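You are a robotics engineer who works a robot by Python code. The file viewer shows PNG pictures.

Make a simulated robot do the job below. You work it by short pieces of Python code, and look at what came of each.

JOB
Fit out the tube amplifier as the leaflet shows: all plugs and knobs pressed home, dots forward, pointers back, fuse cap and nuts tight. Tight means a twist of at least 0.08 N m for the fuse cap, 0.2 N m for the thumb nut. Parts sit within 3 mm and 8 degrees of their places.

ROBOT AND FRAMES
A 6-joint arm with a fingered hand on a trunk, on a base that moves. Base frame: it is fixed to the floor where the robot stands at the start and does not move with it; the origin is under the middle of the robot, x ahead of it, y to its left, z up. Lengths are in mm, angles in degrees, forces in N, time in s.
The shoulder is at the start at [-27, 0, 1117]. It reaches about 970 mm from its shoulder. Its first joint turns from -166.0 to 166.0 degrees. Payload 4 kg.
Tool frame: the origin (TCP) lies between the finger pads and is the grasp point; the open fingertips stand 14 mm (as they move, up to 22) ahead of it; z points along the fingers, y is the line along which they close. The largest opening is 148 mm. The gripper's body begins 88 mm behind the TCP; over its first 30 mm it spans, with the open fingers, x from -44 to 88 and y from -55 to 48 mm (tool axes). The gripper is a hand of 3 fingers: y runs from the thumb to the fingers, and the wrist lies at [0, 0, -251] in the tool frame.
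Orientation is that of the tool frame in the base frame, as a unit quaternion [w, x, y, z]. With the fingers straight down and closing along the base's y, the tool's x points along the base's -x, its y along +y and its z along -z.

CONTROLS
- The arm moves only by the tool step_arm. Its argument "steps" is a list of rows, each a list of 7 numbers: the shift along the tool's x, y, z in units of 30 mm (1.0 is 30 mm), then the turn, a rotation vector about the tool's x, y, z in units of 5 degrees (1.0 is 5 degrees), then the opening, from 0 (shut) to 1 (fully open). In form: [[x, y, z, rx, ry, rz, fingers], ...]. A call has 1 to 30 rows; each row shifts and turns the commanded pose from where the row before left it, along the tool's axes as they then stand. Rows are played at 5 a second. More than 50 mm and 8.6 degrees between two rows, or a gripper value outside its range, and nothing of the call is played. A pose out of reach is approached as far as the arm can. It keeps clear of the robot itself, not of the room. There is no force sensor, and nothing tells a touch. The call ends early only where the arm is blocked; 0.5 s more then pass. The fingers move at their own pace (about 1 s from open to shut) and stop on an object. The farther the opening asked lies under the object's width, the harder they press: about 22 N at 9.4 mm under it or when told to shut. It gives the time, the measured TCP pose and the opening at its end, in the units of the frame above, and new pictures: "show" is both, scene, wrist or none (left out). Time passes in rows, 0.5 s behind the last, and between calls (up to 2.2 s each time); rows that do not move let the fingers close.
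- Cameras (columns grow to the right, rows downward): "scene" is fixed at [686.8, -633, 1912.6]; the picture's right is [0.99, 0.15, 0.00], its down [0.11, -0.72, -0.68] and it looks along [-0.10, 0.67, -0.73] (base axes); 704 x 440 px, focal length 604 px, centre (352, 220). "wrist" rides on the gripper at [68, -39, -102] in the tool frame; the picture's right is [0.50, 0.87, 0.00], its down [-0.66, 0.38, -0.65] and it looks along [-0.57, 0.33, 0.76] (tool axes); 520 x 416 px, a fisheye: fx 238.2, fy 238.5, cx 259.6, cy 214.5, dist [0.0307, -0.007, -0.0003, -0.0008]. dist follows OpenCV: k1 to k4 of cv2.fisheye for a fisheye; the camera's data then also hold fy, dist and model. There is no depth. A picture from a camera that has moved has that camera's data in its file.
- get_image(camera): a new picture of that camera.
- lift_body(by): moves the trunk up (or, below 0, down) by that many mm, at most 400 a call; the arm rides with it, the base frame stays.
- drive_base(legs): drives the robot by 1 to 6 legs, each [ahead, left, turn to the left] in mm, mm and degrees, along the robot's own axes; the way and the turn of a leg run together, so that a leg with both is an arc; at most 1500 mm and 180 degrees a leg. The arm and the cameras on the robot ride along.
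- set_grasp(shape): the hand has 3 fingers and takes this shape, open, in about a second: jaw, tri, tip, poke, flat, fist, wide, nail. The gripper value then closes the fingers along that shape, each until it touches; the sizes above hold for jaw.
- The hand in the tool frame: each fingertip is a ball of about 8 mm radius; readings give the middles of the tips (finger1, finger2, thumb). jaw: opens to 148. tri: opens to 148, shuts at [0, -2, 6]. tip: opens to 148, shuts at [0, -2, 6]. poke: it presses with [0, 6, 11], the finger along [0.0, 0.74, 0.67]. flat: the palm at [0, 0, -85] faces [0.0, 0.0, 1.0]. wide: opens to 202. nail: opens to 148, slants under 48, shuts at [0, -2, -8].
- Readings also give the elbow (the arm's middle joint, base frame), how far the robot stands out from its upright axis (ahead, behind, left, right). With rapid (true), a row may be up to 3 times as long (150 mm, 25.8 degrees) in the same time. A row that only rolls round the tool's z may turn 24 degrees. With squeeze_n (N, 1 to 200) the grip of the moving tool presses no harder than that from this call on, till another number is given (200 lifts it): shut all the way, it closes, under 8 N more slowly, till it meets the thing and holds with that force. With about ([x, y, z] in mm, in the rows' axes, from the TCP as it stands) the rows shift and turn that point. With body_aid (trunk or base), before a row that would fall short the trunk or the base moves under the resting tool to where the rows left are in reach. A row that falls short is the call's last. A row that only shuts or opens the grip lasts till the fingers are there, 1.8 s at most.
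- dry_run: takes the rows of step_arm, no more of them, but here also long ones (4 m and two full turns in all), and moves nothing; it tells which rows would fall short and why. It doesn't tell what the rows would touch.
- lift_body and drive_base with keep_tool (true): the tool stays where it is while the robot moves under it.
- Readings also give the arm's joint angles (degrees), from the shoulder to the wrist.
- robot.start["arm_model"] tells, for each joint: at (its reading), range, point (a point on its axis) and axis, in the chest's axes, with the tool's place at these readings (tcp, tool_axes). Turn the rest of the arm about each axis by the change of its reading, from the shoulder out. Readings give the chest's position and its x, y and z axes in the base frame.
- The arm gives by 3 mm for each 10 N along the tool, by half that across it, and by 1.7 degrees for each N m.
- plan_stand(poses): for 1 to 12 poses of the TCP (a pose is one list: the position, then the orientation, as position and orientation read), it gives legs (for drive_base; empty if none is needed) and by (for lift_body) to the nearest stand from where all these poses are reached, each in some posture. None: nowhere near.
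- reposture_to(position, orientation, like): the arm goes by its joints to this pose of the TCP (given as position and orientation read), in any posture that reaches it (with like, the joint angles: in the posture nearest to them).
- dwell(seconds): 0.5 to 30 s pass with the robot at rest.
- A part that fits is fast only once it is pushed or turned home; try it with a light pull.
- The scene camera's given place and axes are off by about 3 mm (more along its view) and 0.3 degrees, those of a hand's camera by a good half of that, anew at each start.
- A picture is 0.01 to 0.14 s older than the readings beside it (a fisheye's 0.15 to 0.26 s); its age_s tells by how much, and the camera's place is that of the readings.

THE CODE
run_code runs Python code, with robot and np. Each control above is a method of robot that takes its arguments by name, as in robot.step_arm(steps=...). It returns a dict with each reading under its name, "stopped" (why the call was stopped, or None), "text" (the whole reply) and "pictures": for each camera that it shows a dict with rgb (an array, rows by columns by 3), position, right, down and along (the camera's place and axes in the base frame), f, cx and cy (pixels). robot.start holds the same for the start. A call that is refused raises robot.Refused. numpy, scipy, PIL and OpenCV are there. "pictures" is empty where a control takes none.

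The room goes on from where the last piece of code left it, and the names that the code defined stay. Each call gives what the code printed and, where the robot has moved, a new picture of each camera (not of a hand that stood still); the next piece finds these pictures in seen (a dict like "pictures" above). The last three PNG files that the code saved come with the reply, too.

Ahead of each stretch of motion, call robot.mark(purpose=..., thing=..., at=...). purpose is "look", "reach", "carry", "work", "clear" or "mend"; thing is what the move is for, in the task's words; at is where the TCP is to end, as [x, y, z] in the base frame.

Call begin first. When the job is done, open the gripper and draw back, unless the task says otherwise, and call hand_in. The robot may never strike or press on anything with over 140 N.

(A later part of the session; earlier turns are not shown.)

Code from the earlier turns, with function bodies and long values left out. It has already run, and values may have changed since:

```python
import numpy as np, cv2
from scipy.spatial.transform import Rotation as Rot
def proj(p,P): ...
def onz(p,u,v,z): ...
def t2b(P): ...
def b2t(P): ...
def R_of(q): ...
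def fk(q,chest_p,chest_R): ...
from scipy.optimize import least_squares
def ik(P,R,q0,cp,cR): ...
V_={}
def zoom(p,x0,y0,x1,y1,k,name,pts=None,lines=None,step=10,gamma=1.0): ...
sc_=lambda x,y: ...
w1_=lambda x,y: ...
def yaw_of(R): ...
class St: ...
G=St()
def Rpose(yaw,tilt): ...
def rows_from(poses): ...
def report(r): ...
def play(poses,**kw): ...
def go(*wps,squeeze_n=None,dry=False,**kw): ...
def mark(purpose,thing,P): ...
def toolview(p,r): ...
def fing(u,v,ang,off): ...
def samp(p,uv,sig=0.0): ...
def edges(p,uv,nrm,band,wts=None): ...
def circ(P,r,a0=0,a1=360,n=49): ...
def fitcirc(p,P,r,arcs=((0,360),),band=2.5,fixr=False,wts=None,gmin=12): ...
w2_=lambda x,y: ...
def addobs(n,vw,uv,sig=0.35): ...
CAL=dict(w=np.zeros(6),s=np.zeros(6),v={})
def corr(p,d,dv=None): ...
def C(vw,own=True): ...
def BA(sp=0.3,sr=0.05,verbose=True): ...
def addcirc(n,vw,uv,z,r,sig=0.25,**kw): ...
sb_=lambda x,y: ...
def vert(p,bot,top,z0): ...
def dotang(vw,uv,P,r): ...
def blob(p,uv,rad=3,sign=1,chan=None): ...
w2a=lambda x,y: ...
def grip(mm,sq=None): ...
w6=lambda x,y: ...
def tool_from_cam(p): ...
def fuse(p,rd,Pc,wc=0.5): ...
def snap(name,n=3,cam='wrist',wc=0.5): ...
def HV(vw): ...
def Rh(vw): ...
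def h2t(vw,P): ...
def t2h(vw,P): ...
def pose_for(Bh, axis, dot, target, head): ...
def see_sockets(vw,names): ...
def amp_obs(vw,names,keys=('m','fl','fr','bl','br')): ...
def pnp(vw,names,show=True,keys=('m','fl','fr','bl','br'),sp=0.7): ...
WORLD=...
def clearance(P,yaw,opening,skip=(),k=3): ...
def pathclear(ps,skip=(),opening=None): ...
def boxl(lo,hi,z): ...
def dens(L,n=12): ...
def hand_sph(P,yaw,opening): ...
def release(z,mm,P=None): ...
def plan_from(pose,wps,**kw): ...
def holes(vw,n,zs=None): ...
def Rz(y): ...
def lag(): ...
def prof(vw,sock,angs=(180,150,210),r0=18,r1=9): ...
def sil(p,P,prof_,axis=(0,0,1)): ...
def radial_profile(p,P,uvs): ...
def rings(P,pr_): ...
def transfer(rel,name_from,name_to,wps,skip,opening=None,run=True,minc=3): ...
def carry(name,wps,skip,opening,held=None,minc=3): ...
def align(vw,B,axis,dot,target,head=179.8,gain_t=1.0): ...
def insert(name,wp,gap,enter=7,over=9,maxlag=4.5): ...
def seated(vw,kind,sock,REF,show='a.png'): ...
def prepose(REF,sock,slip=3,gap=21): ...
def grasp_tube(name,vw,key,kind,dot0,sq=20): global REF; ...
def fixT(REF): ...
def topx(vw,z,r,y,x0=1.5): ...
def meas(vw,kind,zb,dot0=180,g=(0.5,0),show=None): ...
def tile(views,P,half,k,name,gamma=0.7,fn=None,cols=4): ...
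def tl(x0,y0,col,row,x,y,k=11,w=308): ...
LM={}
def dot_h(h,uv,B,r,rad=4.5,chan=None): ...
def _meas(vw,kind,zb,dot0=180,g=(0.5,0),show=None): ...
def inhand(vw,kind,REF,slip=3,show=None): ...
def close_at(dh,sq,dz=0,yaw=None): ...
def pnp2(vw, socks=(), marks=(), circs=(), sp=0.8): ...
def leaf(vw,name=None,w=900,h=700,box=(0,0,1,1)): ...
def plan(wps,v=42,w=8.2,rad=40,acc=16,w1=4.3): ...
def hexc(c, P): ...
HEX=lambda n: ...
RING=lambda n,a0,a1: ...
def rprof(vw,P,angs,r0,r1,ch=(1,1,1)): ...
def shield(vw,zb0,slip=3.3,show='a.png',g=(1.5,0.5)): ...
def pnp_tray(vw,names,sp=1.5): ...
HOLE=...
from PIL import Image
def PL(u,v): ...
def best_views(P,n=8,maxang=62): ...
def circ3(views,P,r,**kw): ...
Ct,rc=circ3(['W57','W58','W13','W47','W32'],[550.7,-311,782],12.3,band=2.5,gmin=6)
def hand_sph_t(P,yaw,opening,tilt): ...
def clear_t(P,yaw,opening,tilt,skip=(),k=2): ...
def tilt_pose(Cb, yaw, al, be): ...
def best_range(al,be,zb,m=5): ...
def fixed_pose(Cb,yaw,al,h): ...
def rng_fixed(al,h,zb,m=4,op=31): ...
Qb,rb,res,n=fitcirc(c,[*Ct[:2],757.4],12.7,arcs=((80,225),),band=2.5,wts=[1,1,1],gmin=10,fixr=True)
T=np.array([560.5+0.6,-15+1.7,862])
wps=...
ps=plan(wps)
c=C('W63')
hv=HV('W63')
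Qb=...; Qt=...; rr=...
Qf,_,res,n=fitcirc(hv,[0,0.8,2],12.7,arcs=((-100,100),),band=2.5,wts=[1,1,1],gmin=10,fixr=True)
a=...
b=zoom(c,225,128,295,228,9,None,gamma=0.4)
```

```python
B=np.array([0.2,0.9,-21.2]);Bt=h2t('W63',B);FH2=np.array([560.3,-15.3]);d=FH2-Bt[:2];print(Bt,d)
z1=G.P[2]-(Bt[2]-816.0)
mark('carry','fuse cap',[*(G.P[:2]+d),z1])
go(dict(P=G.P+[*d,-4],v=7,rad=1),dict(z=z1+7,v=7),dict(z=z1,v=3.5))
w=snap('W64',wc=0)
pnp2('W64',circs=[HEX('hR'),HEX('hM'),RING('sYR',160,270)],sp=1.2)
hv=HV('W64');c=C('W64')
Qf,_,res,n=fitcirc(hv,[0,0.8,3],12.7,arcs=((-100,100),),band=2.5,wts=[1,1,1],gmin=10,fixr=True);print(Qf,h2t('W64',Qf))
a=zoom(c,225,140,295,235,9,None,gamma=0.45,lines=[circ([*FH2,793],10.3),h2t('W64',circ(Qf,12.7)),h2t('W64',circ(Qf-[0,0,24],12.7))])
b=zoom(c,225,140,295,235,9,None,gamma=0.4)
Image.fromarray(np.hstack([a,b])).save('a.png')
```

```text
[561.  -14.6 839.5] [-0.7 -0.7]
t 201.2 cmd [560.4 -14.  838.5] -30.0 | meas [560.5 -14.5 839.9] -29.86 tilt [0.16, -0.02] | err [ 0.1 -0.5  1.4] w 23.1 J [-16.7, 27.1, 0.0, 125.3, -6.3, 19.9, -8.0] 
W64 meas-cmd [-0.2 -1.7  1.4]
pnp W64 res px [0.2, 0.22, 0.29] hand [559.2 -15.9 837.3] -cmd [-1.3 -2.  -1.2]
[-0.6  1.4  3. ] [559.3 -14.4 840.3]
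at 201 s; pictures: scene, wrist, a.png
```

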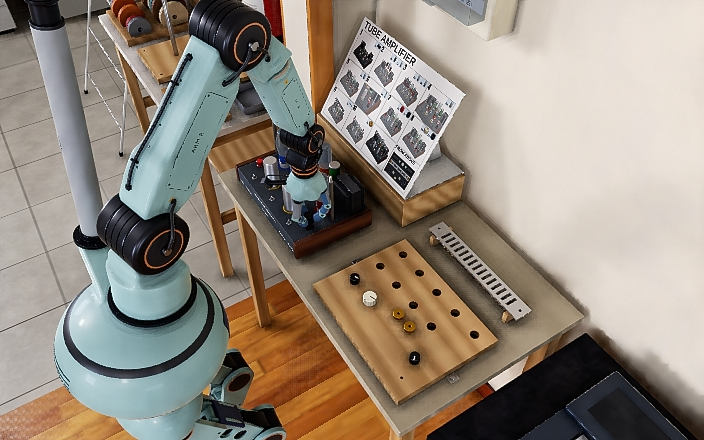

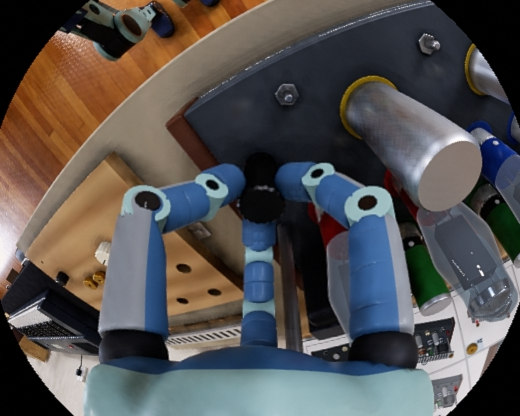

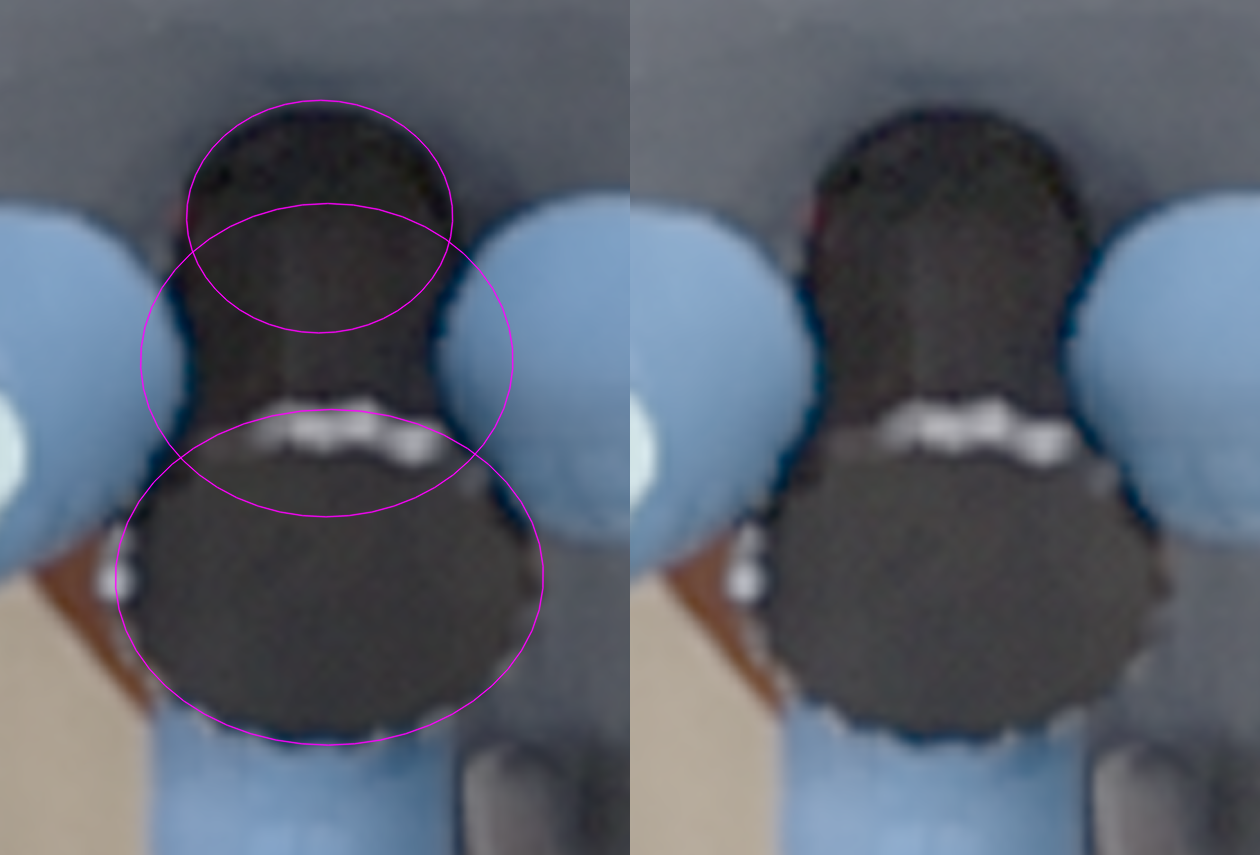

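```python
mark('carry','fuse cap',G.P+[0.3,0,-4])
go(dict(P=G.P+[0.3,0,-4],v=3))
def capview(name):
    w=snap(name,wc=0)
    pnp2(name,circs=[HEX('hR'),HEX('hM'),RING('sYR',160,270)],sp=1.2)
    hv=HV(name);c=C(name)
    Qf,_,res,n=fitcirc(hv,[0,0.8,3],12.7,arcs=((-70,70),),band=2.5,wts=[1,1,1],gmin=10,fixr=True);print('top in hand',Qf,h2t(name,Qf))
    return Qf
Qf=capview('W65')
Image.fromarray(np.hstack([zoom(HV(v),225,140,295,235,9,None,gamma=0.4) for v in ('W64','W65')])).save('a.png')
```

```text
t 202.0 cmd [560.7 -14.  834.5] -30.0 | meas [560.4 -15.5 838.5] -29.86 tilt [0.23, -0.1] | err [-0.3 -1.5  4. ] w 23.5 J [-16.7, 27.3, 0.0, 125.2, -6.3, 19.7, -8.0] 
W65 meas-cmd [-1.6 -2.3  4.6]
pnp W65 res px [0.23, 0.2, 0.35] hand [559.1 -16.1 836.4] -cmd [-1.6 -2.1  2. ]
top in hand [0.3 1.1 3. ] [559.9 -15.3 839.5]
at 202 s; pictures: scene, wrist, a.png
```

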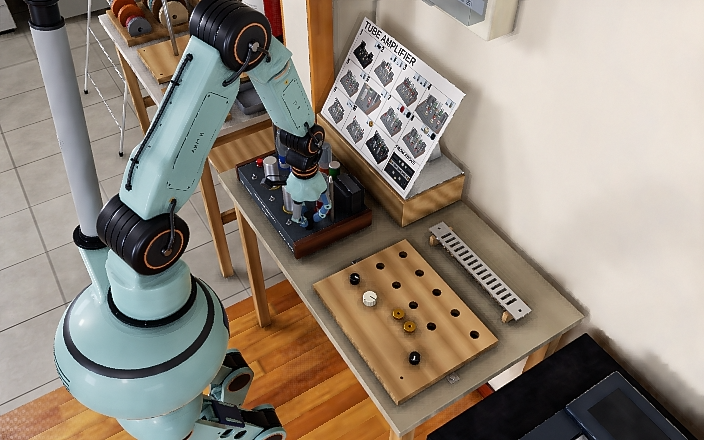

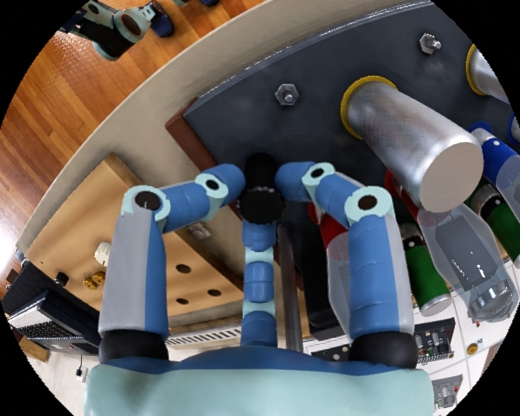

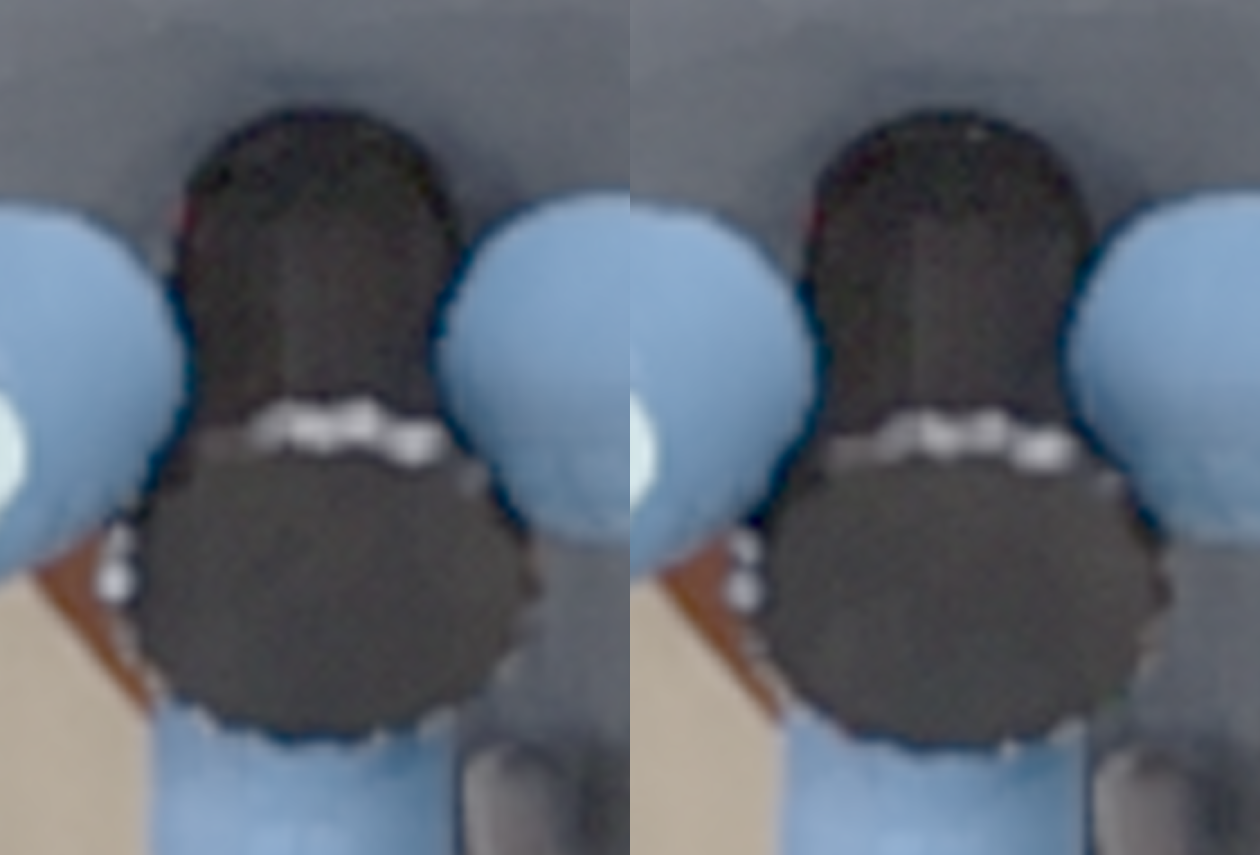

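```python
def outline(p,P,r,a0,a1,wts,band=3.0,da=1.5):
    a=np.radians(np.arange(a0,a1,da));e=np.stack([np.cos(a),np.sin(a),0*a],1)
    uv=proj(p,t2b(P+r*e));d=proj(p,t2b(P+(r+1)*e))-uv;s=np.linalg.norm(d,axis=1);n=d/s[:,None]
    E,g=edges(p,uv,n,band,wts);return a,((E-uv)*n).sum(1)/s,g
def flute(p,P,r,a0,a1,wts,N):
    a,dr,g=outline(p,np.array(P,float),r,a0,a1,wts)
    A=np.stack([np.cos(N*a),np.sin(N*a),1+0*a,np.cos(a),np.sin(a),np.cos(2*a),np.sin(2*a)],1)
    w=np.minimum(g/np.median(g),1.);o=least_squares(lambda x:(A@x-dr)*w,np.zeros(7),loss='soft_l1',f_scale=0.15);x=o.x
    return round(float(np.hypot(x[0],x[1])),3),round(float(np.degrees(np.arctan2(x[1],x[0]))/N),1),round(float(np.std(o.fun)),3)
c=C('W57')
print([(N,)+flute(c,Ct,12.7,130,400,[1,1,1],N) for N in range(14,27)])
hv=HV('W65')
for v in ('W63','W64','W65'): print([(N,)+flute(HV(v),[0.3,1.1,3],12.7,-75,75,[1,1,1],N) for N in (18,20,22,24)])
AX=np.array([560.2,-15.2]);OFF=np.array([1.2,1.9,1.2])
def cap_pose(yaw,zh,al=0,h=200):
    hh=np.radians(h);tv=np.radians(al)*np.array([-np.sin(hh),np.cos(hh),0])
    return np.r_[AX,zh-5.7]-(Rot.from_rotvec(tv)*Rz(yaw)).apply([0,0.9,-5.7])+OFF,yaw,tv
for al,ys in ((0,(-62,-28)),(4,(-66,-64,-24,-22)),(5,(-66,-24,-22)),(6,(-68,-66,-24,-22))):
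    for y in ys:
        P,_,tv=cap_pose(y,838,al);print(al,y,clear_t(P-OFF,y,23.5,tv,('fh','fuseT'),2),clear_t(P-OFF,y,31,tv,('fh','fuseT'),2))
```

```text
[(14, 0.071, 4.2, 0.315), (15, 0.082, -2.6, 0.323), (16, 0.028, -4.1, 0.321), (17, 0.214, 8.0, 0.297), (18, 0.291, 2.2, 0.268), (19, 0.088, -2.6, 0.319), (20, 0.073, 3.4, 0.321), (21, 0.05, 0.4, 0.321), (22, 0.076, 6.9, 0.316), (23, 0.068, 0.6, 0.319), (24, 0.06, 6.5, 0.318), (25, 0.068, -2.6, 0.316), (26, 0.029, 4.1, 0.319)]
[(18, 0.27, 9.1, 0.128), (20, 0.129, 6.1, 0.195), (22, 0.111, 7.4, 0.204), (24, 0.059, 4.6, 0.206)]
[(18, 0.243, 8.6, 0.392), (20, 0.28, 7.9, 0.397), (22, 0.104, 7.0, 0.393), (24, 0.037, -3.1, 0.399)]
[(18, 0.151, -9.7, 0.391), (20, 0.303, 7.9, 0.335), (22, 0.125, 6.1, 0.379), (24, 0.049, -3.2, 0.385)]
0 -62 [(5.8, 'redB'), (9.8, 'postR')] [(4.7, 'redB'), (9.8, 'postR')]
0 -28 [(6.3, 'postR'), (7.8, 'shB')] [(5.0, 'shB'), (5.3, 'postR')]
4 -66 [(6.2, 'redB'), (16.8, 'postR')] [(4.8, 'redB'), (16.8, 'postR')]
4 -64 [(7.5, 'redB'), (16.8, 'postR')] [(6.3, 'redB'), (16.8, 'postR')]
4 -24 [(6.8, 'postR'), (9.6, 'shB')] [(5.2, 'postR'), (6.9, 'shB')]
4 -22 [(5.5, 'postR'), (10.0, 'shB')] [(3.7, 'postR'), (7.4, 'shB')]
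5 -66 [(7.1, 'redB'), (18.4, 'postR')] [(5.7, 'redB'), (18.4, 'postR')]
5 -24 [(7.7, 'postR'), (10.0, 'shB')] [(6.1, 'postR'), (7.4, 'shB')]
5 -22 [(6.3, 'postR'), (10.5, 'shB')] [(4.5, 'postR'), (7.9, 'shB')]
6 -68 [(6.7, 'redB'), (20.0, 'postR')] [(5.1, 'redB'), (20.0, 'postR')]
6 -66 [(8.0, 'redB'), (20.0, 'postR')] [(6.4, 'redB'), (20.0, 'postR')]
6 -24 [(8.5, 'postR'), (10.4, 'shB')] [(7.0, 'postR'), (7.8, 'shB')]
6 -22 [(7.2, 'postR'), (10.9, 'shB')] [(5.4, 'postR'), (8.4, 'shB')]
at 202 s; pictures: none, as the robot has not moved
```

```python
def cp_(yaw,zh,al,op): return (*cap_pose(yaw,zh,al),op/148)
def cap_phase(name):
    w=snap(name,wc=0)
    import io,contextlib
    with contextlib.redirect_stdout(io.StringIO()): pnp2(name,circs=[HEX('hR'),RING('sYR',160,270)],sp=1.2)
    c=C(name);y=G.yaw
    Q,_,res,n=fitcirc(c,[*AX,ZC[0]],12.7,arcs=((y-80,y+80),),band=2.5,gmin=10,fixr=True)
    o=b2t(c['position']);d=Q-o;t=((AX-o[:2])@d[:2])/(d[:2]@d[:2]);top=o+t*d;ZC[0]=top[2]
    print(name,'hand',Rh(name)[1],'cap top',top,'flute',flute(c,top,12.7,y-85,y+85,None,18))
ZC=[840.]
print('before',flute(C('W65'),[*AX,840.1],12.7,-115,55,None,18))
mark('work','fuse cap',cap_pose(-62,835)[0])
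ps=[cp_(-40,834.8,0,0),cp_(-52,835,0,0),cp_(-62,835,0,0)]
print(robot.dry_run(steps=rows_from(ps))['text'][:300])
play(ps,squeeze_n=10);cap_phase('W66')
ps=[cp_(-62,835,0,31),cp_(-56,837.5,5,31),cp_(-37,838.5,5,31),cp_(-22,838.5,5,31),cp_(-22,838.5,5,31),cp_(-22,838.5,5,0),cp_(-33,836.3,5,0),cp_(-52,835.8,5,0),cp_(-67,835.6,5,0)]
print(robot.dry_run(steps=rows_from(ps))['text'][:300])
play(ps,squeeze_n=8);cap_phase('W67')
Image.fromarray(np.hstack([zoom(HV(v),225,140,295,235,8,None,gamma=0.4) for v in ('W65','W66','W67')])).save('a.png')
```

```text
before (0.252, -1.5, 0.458)
every row is in reach
fingertips at the last pose, as now bent (base frame): [[429.0, 374.0, 832.0], [449.0, 350.0, 832.0], [419.0, 345.0, 832.0]]
t 203.0 cmd [560.6 -13.7 836.2] -62.0 | meas [560.2 -14.9 838.7] -61.67 tilt [-0.05, 0.1] | err [-0.4 -1.2  2.5] w 23.9 J [-16.9, 27.3, 0.0, 125.0, -6.5, 20.2, 24.3] 
W66 meas-cmd [-1.2 -2.2  2.7]
W66 hand [556.8 -18.5 830. ] cap top [559.7 -15.5 837.9] flute (0.375, -2.1, 0.579)
every row is in reach
fingertips at the last pose, as now bent (base frame): [[430.0, 375.0, 833.0], [449.0, 349.0, 832.0], [418.0, 346.0, 831.0]]
Traceback (most recent call last):
  File "code116", line 19, in <module>
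    play(ps,squeeze_n=8);cap_phase('W67')
    ~~~~^^^^^^^^^^^^^^^^
  File "code10", line 57, in play
    ch=poses[i:i+30];r=robot.step_arm(steps=rows_from(ch),**kw)
                       ~~~~~~~~~~~~~~^^^^^^^^^^^^^^^^^^^^^^^^^^
Refused: row 7 steps farther than a row can; nothing moved
at 203 s; pictures: scene, wrist
```

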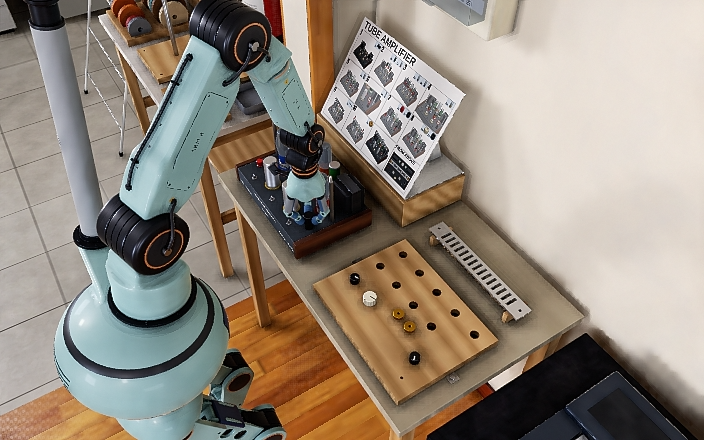

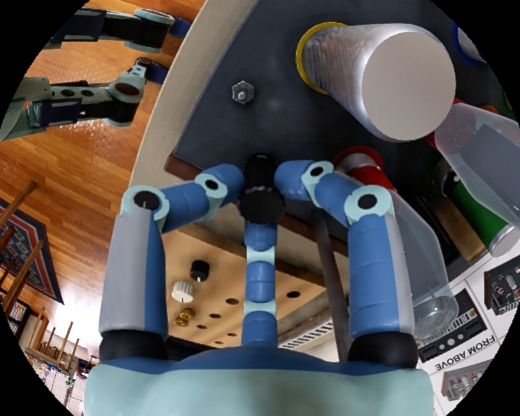

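```python
CAL['v'].pop('W66',None)
c=C('W66')
for f in (HEX('hR'),RING('sYR',160,270),RING('sYR',150,240)):
    print(fitcirc(c,f[0],f[1],**f[2]),f[0])
a=zoom(c,215,10,400,130,5,None,gamma=0.7,lines=[circ(LM['hR'],7.2),circ(RING('sYR',0,1)[0],22.25,160,270)])
b=np.hstack([zoom(HV(v),225,140,295,235,6.6,None,gamma=0.4) for v in ('W65','W66')])
Image.fromarray(np.vstack([a[:,:924],b[:,:924]])).save('a.png')
```

```text
(array([523.9,  24.1, 796.8]), np.float64(6.2289440410140475), 0.3908490059509505, 30) [524.1  22.6 796.8]
(array([562.3,  68.6, 795.3]), 22.25, 0.07465883164060089, 19) [556.3  69.1 795.3]
numpy/_core/fromnumeric.py:3860: RuntimeWarning: Mean of empty slice.
  return _methods._mean(a, axis=axis, dtype=dtype,
numpy/_core/_methods.py:144: RuntimeWarning: invalid value encountered in scalar divide
  ret = ret.dtype.type(ret / rcount)
(array([556.3,  69.1, 795.3]), 22.25, nan, 0) [556.3  69.1 795.3]
at 203 s; pictures: a.png
```

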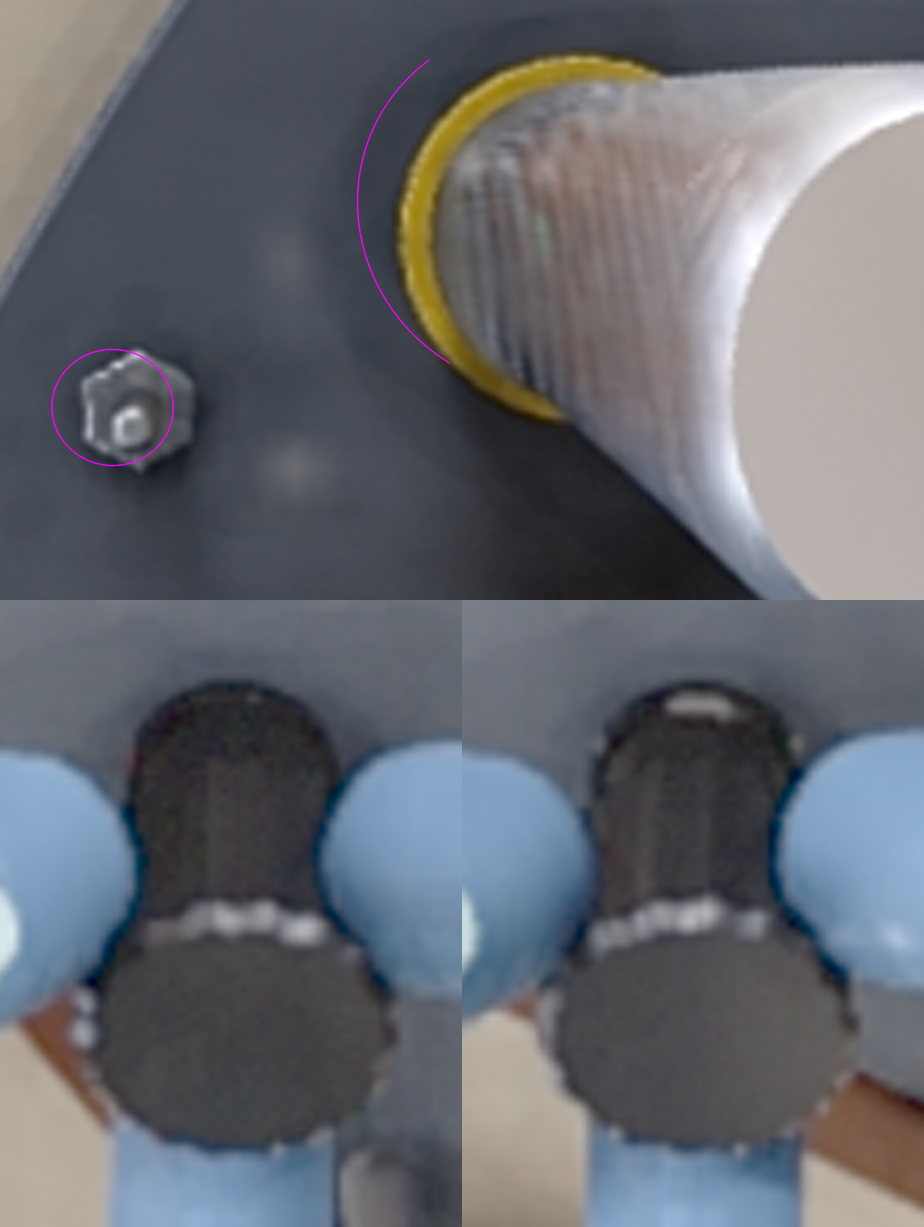

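```python
cap_phase('W66')
print('hand frame flutes',[flute(HV(v),[0.3,1.1,3],12.7,-75,75,None,18) for v in ('W63','W65','W66')])
ps=[cp_(-62,835,0,31),cp_(-56,837.3,5,31),cp_(-39,838,5,31),cp_(-22,838.3,5,31),cp_(-22,838.3,5,31),cp_(-22,838.3,5,0),cp_(-30,836.2,5,0),cp_(-49,835.8,5,0),cp_(-67,835.6,5,0),cp_(-67,835.6,5,0)]
print(np.round(np.array(rows_from(ps))*[30,30,30,5,5,5,148],1))
mark('work','fuse cap',ps[-1][0])
play(ps,squeeze_n=8);cap_phase('W67')
Image.fromarray(np.hstack([zoom(HV(v),225,140,295,235,8,None,gamma=0.4) for v in ('W65','W66','W67')])).save('a.png')
```

```text
W66 meas-cmd [-1.2 -2.2  2.7]
W66 hand [556.8 -18.5 830. ] cap top [560.7 -14.9 838. ] flute (0.493, -7.6, 0.607)
hand frame flutes [(0.264, 9.1, 0.121), (0.151, -9.7, 0.387), (0.274, -5.2, 0.339)]
[[  0.    0.    0.    0.    0.    0.   31. ]
 [ -0.3  -0.4  -2.2  -4.7   1.6  -6.   31. ]
 [ -0.2   0.2  -0.7   0.   -0.  -17.   31. ]
 [ -0.2   0.2  -0.3  -0.    0.  -17.   31. ]
 [  0.    0.    0.    0.    0.    0.   31. ]
 [  0.    0.    0.    0.    0.    0.    0. ]
 [  0.2  -0.2   2.1   0.   -0.    8.    0. ]
 [  0.3  -0.1   0.4   0.    0.   19.    0. ]
 [  0.3  -0.1   0.2   0.    0.   18.    0. ]
 [  0.    0.    0.    0.    0.    0.    0. ]]
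t 206.1 cmd [560.1 -13.8 836.7] -67.0 | meas [559.3 -15.2 837.8] -67.22 tilt [1.69, -4.75] | err [-0.8 -1.4  1.1] w 21.8 J [-16.8, 26.0, 0.0, 129.2, -9.8, 12.3, 33.0] 
W67 meas-cmd [-1.3 -1.9  1.3]
W67 hand [557.  -18.2 830.5] cap top [560.8 -14.8 839.6] flute (0.329, 5.0, 0.653)
at 206 s; pictures: scene, wrist, a.png
```

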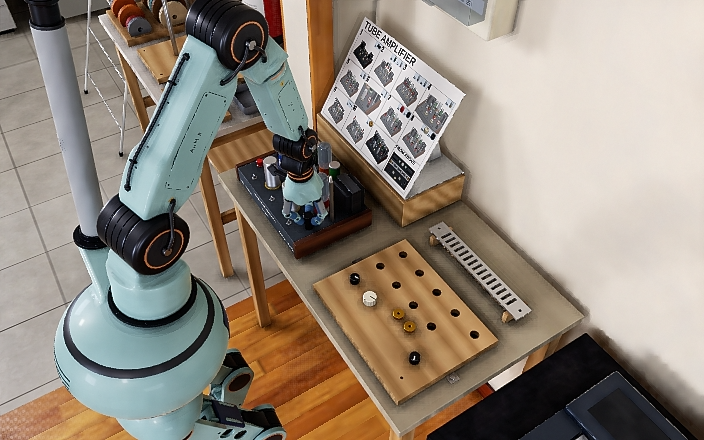

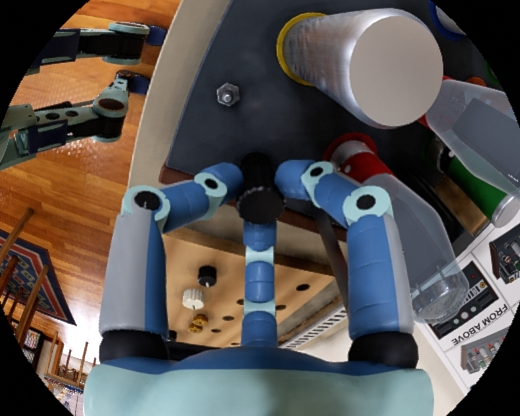

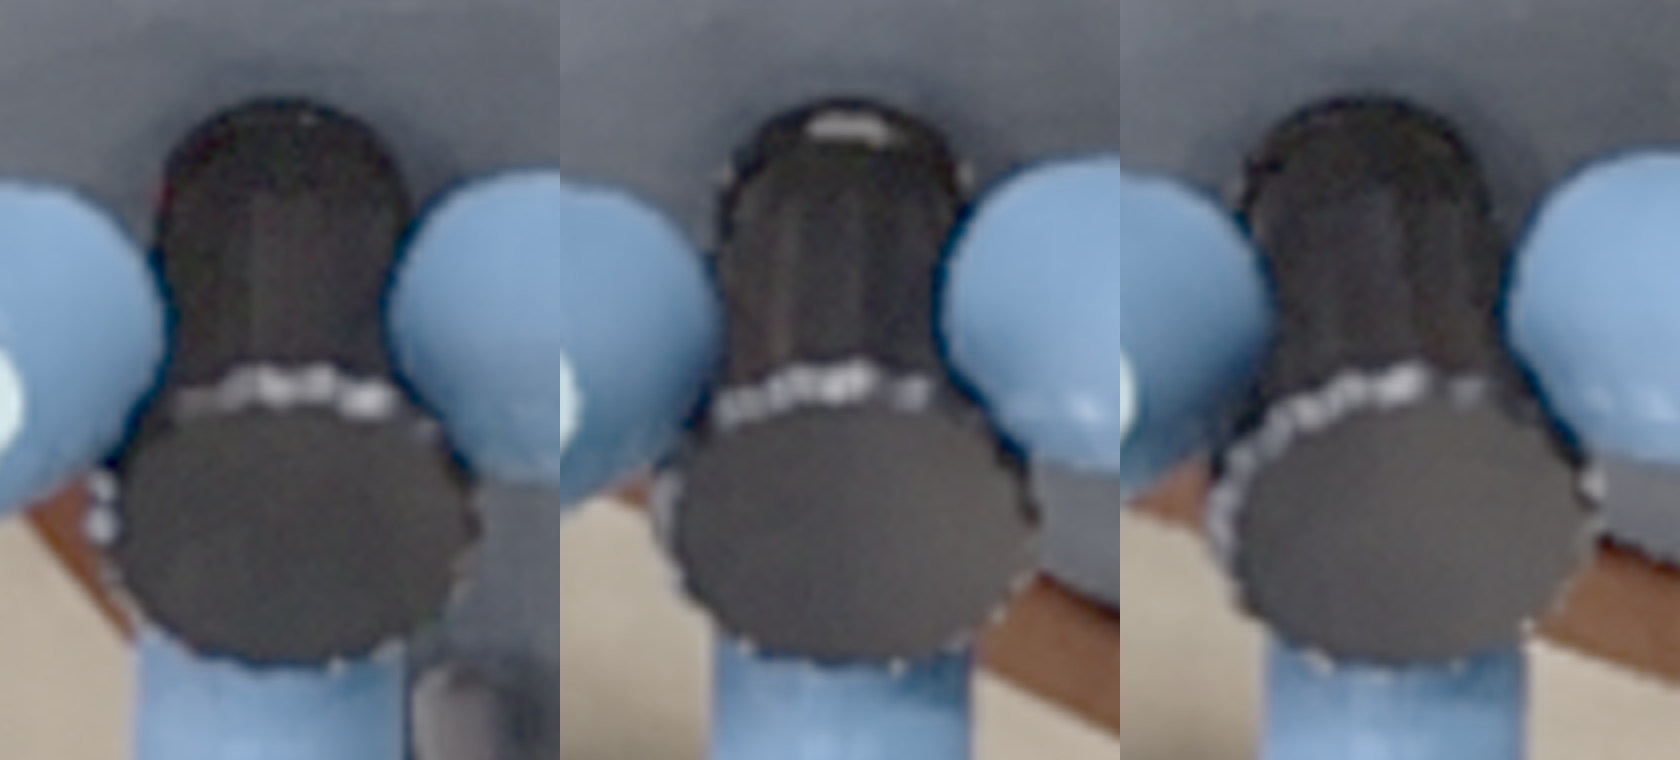

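```python
s=snap('S67',cam='scene');V_['S67']=s
s55=s if False else None
a=zoom(V_['S52'],225,135,385,270,5,None);b=zoom(V_['S67'],225,135,385,270,5,None)
d=np.abs(a.astype(int)-b.astype(int)).clip(0,85).astype(np.uint8)*3
Image.fromarray(np.vstack([np.hstack([a,b]),np.hstack([d,d*0])])).save('a.png')
for v in ('W66','W67'): CAL['v'].pop(v,None)
L=[circ(LM['hR'],7.2),circ(RING('sYR',0,1)[0],22.25,120,300),circ([579.3,-260.1,774.7],15.8),circ([582,-193,776],12)]+[circ(HOLE[k],10.5) for k in HOLE]+[circ([556.3,69.1,878.5],18.2)]
a=zoom(C('W66'),120,0,460,340,2.4,None,lines=L);b=zoom(C('W67'),120,0,460,340,2.4,None,lines=L)
Image.fromarray(np.hstack([a,b])).save('b.png')
for v in ('W65','W66','W67'): print(v,V_[v].get('age_s'),yaw_of(V_[v]['R']))
```

```text
W65 0.197 -29.827082827100117
W66 0.182 -61.63010679672291
W67 0.19 -67.21076777808787
at 206 s; pictures: a.png, b.png
```

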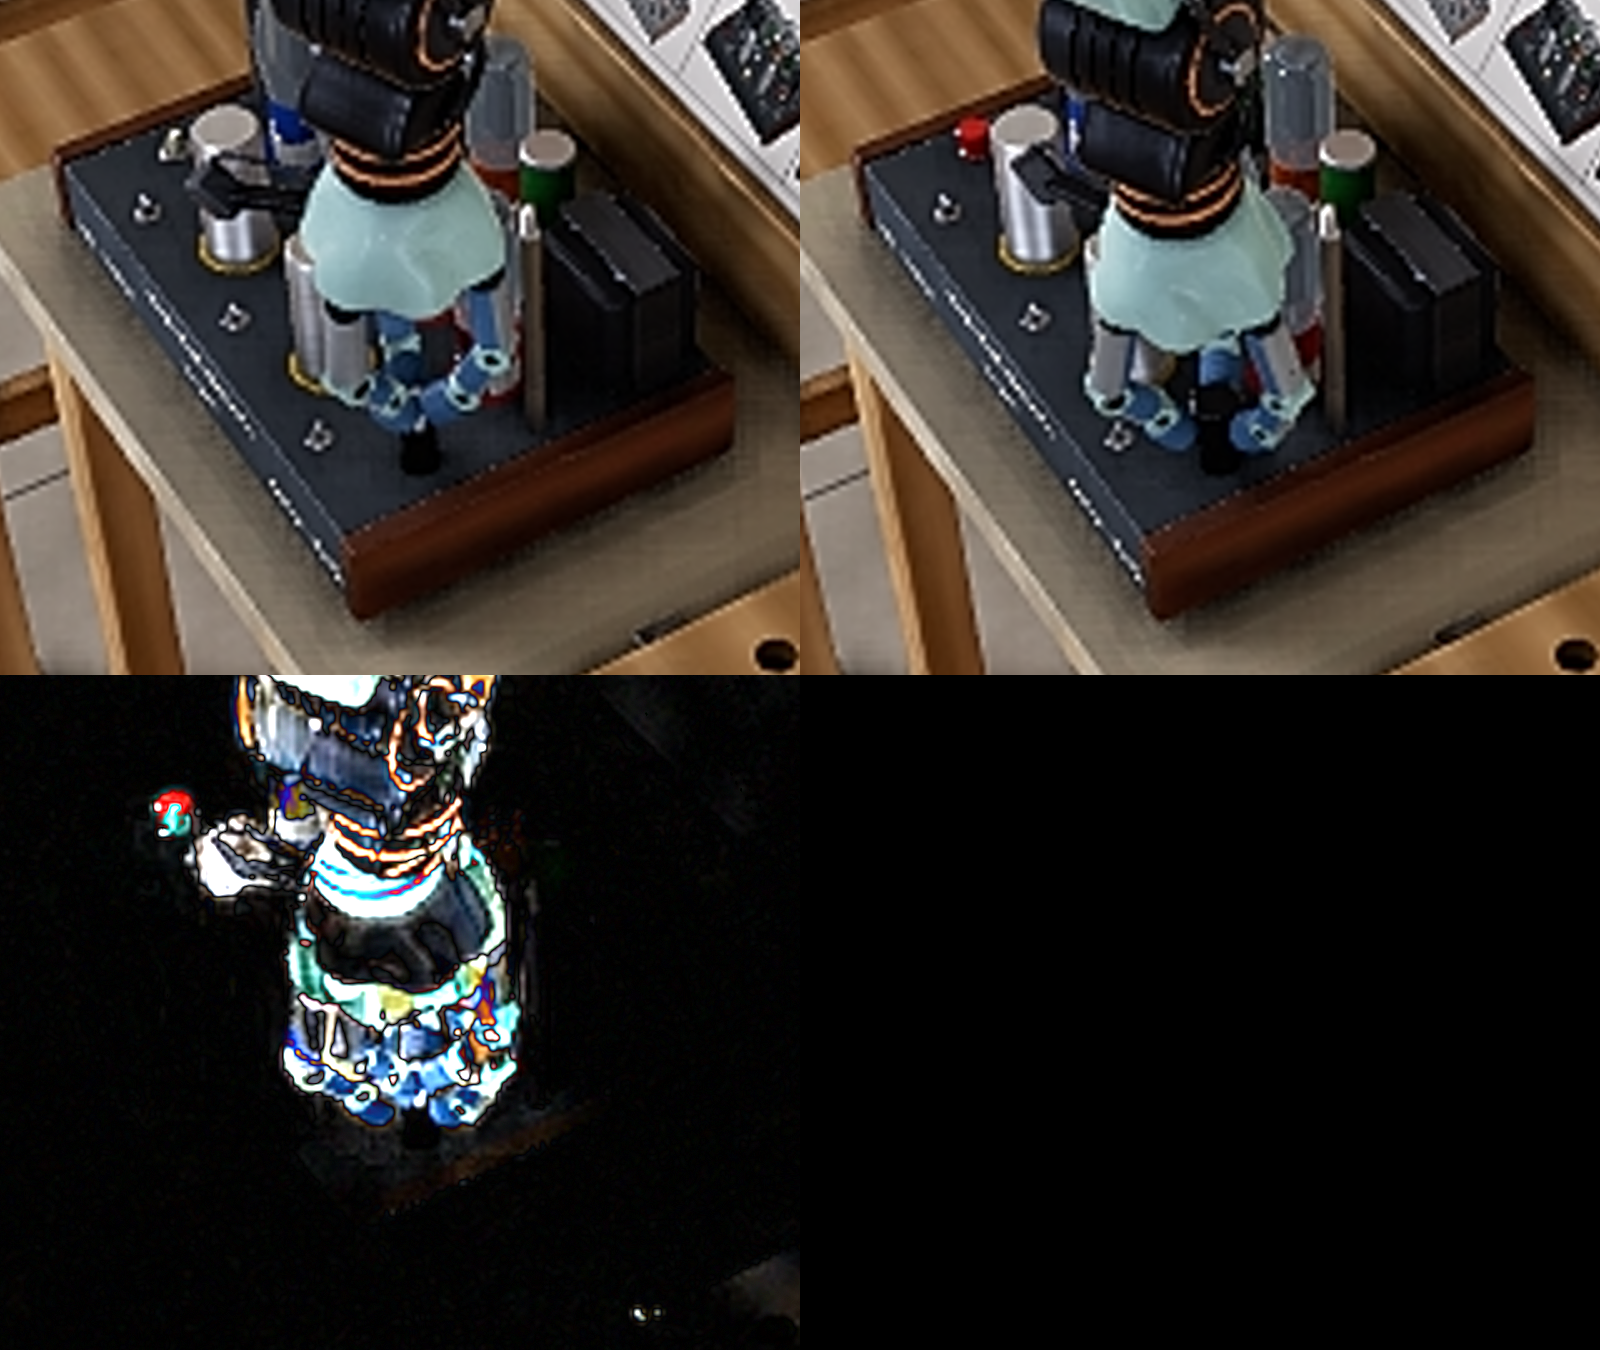

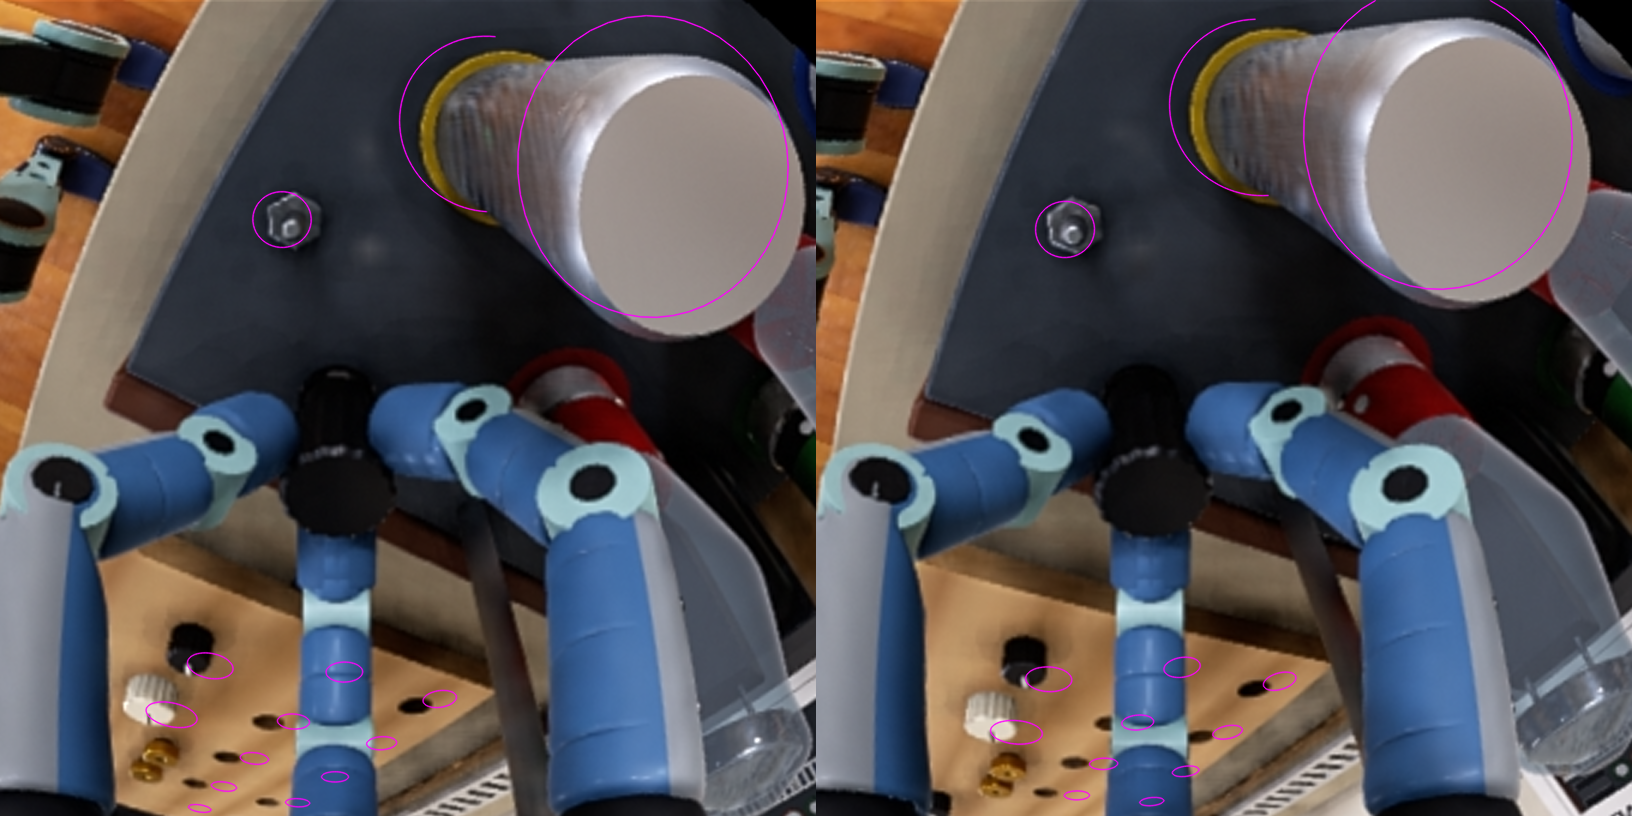

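```python
def stroke(zh,y0=-22,y1=-67,al=5,sq=8,first_open=False):
    d=y0-y1
    ps=[cp_(y1+d/2,zh-1.2,al,31),cp_(y0,zh,al,31),cp_(y0,zh,al,31),cp_(y0,zh,al,0),cp_(y0-8,zh-2.0,al,0),cp_(y0-8-(d-8)/2,zh-2.4,al,0),cp_(y1,zh-2.6,al,0),cp_(y1,zh-2.6,al,0),cp_(y1,zh-2.6,al,31),cp_(y1,zh-2.4,al,31)]
    if first_open: ps=[(G.P,G.yaw,G.tilt,31/148)]+ps
    play(ps,squeeze_n=sq)
mark('work','fuse cap',cap_pose(-67,834.5,5)[0])
names=[]
for i in range(4):
    stroke(838.0-0.3*i,first_open=(i==0));n='W68_%d'%i;names.append(n);cap_phase(n)
Image.fromarray(np.hstack([zoom(HV(v),228,145,292,232,6.5,None,gamma=0.4) for v in names])).save('a.png')
```

```text
t 210.2 cmd [560.1 -13.8 836.7] -67.0 | meas [560.3 -16.3 836.8] -66.70 tilt [1.55, -4.32] | err [ 0.2 -2.4  0.1] w 29.6 J [-16.6, 26.2, 0.0, 129.0, -8.9, 12.6, 31.4] 
W68_0 meas-cmd [-0.6 -3.2  0.9]
W68_0 hand [559.5 -15.8 835.3] cap top [559.9 -15.4 839.4] flute (0.19, 7.8, 0.412)
t 213.8 cmd [560.1 -13.8 836.4] -67.0 | meas [560.6 -16.2 836.8] -66.70 tilt [1.82, -4.7] | err [ 0.5 -2.3  0.4] w 31.5 J [-16.7, 26.1, 0.0, 129.2, -9.8, 12.0, 32.5] 
W68_1 meas-cmd [-0.2 -2.6  1.6]
W68_1 hand [559.9 -15.6 834.6] cap top [560.  -15.3 839.5] flute (0.126, -2.3, 0.379)
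t 217.5 cmd [560.1 -13.8 836.1] -67.0 | meas [559.3 -16.5 835.9] -66.60 tilt [1.79, -4.59] | err [-0.8 -2.6 -0.2] w 29.2 J [-16.7, 26.3, 0.0, 129.1, -9.3, 12.2, 31.7] 
W68_2 meas-cmd [-0.8 -2.8  1.1]
W68_2 hand [559.8 -15.6 834.9] cap top [560.2 -15.2 839.6] flute (0.26, 0.7, 0.401)
t 220.8 cmd [560.1 -13.8 835.8] -67.0 | meas [558.7 -16.6 835.7] -66.97 tilt [1.56, -4.68] | err [-1.4 -2.8 -0.1] w 30.0 J [-16.7, 26.2, 0.0, 129.2, -10.1, 12.1, 33.0] 
W68_3 meas-cmd [-0.9 -2.8  0.9]
W68_3 hand [559.3 -15.7 834.9] cap top [560.2 -15.2 839.2] flute (0.163, 3.7, 0.45)
at 221 s; pictures: scene, wrist, a.png
```

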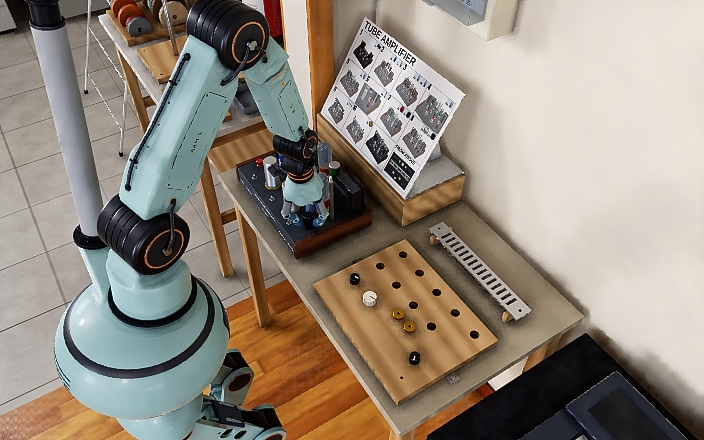

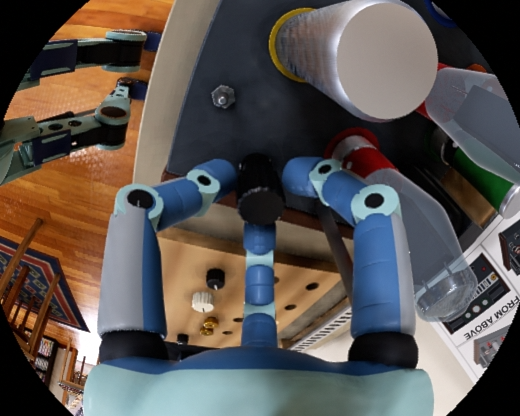

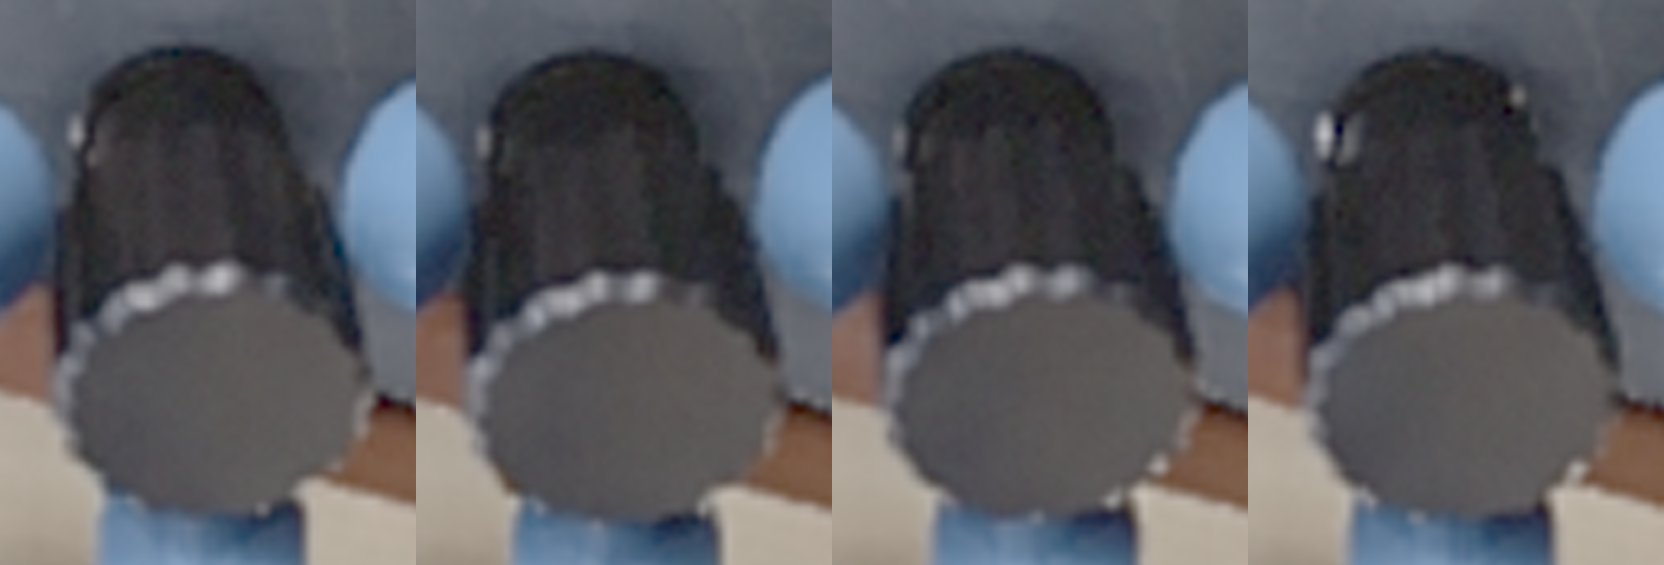

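```python
def unwrap(v,top,a0=50,a1=230,r=12.6):
    c=C(v);a=np.radians(np.arange(a0,a1,0.125));zs=np.arange(1.5,-27,-0.2)
    P=np.stack([top[0]+r*np.cos(a)[None,:]+0*zs[:,None],top[1]+r*np.sin(a)[None,:]+0*zs[:,None],top[2]+zs[:,None]+0*a[None,:]],-1)
    uv=proj(c,t2b(P)).astype(np.float32);im=cv2.remap(V_[v]['rgb'].astype(np.float32),uv[...,0],uv[...,1],cv2.INTER_CUBIC).mean(-1)
    return im
def top_of(v,z=839.5):
    c=C(v);y=yaw_of(V_[v]['R'])
    Q,_,res,n=fitcirc(c,[*AX,z],12.7,arcs=((y-80,y+80),),band=2.5,gmin=10,fixr=True);return Q
ims=[]
for v in ['W65']+names:
    im=unwrap(v,top_of(v));im[8:]=cv2.GaussianBlur(im[8:],(0,0),0.1,sigmaY=4) if False else im[8:]
    im=np.clip((im-2)*7,0,255).astype(np.uint8);im=cv2.cvtColor(im,cv2.COLOR_GRAY2RGB)
    for a in range(60,230,20): cv2.line(im,((a-50)*8,135),((a-50)*8,143),(255,0,255),1)
    cv2.putText(im,v,(3,14),0,0.5,(0,255,255),1);ims.append(im)
Image.fromarray(np.vstack(ims)).save('a.png')
```

```text
at 221 s; pictures: a.png
```

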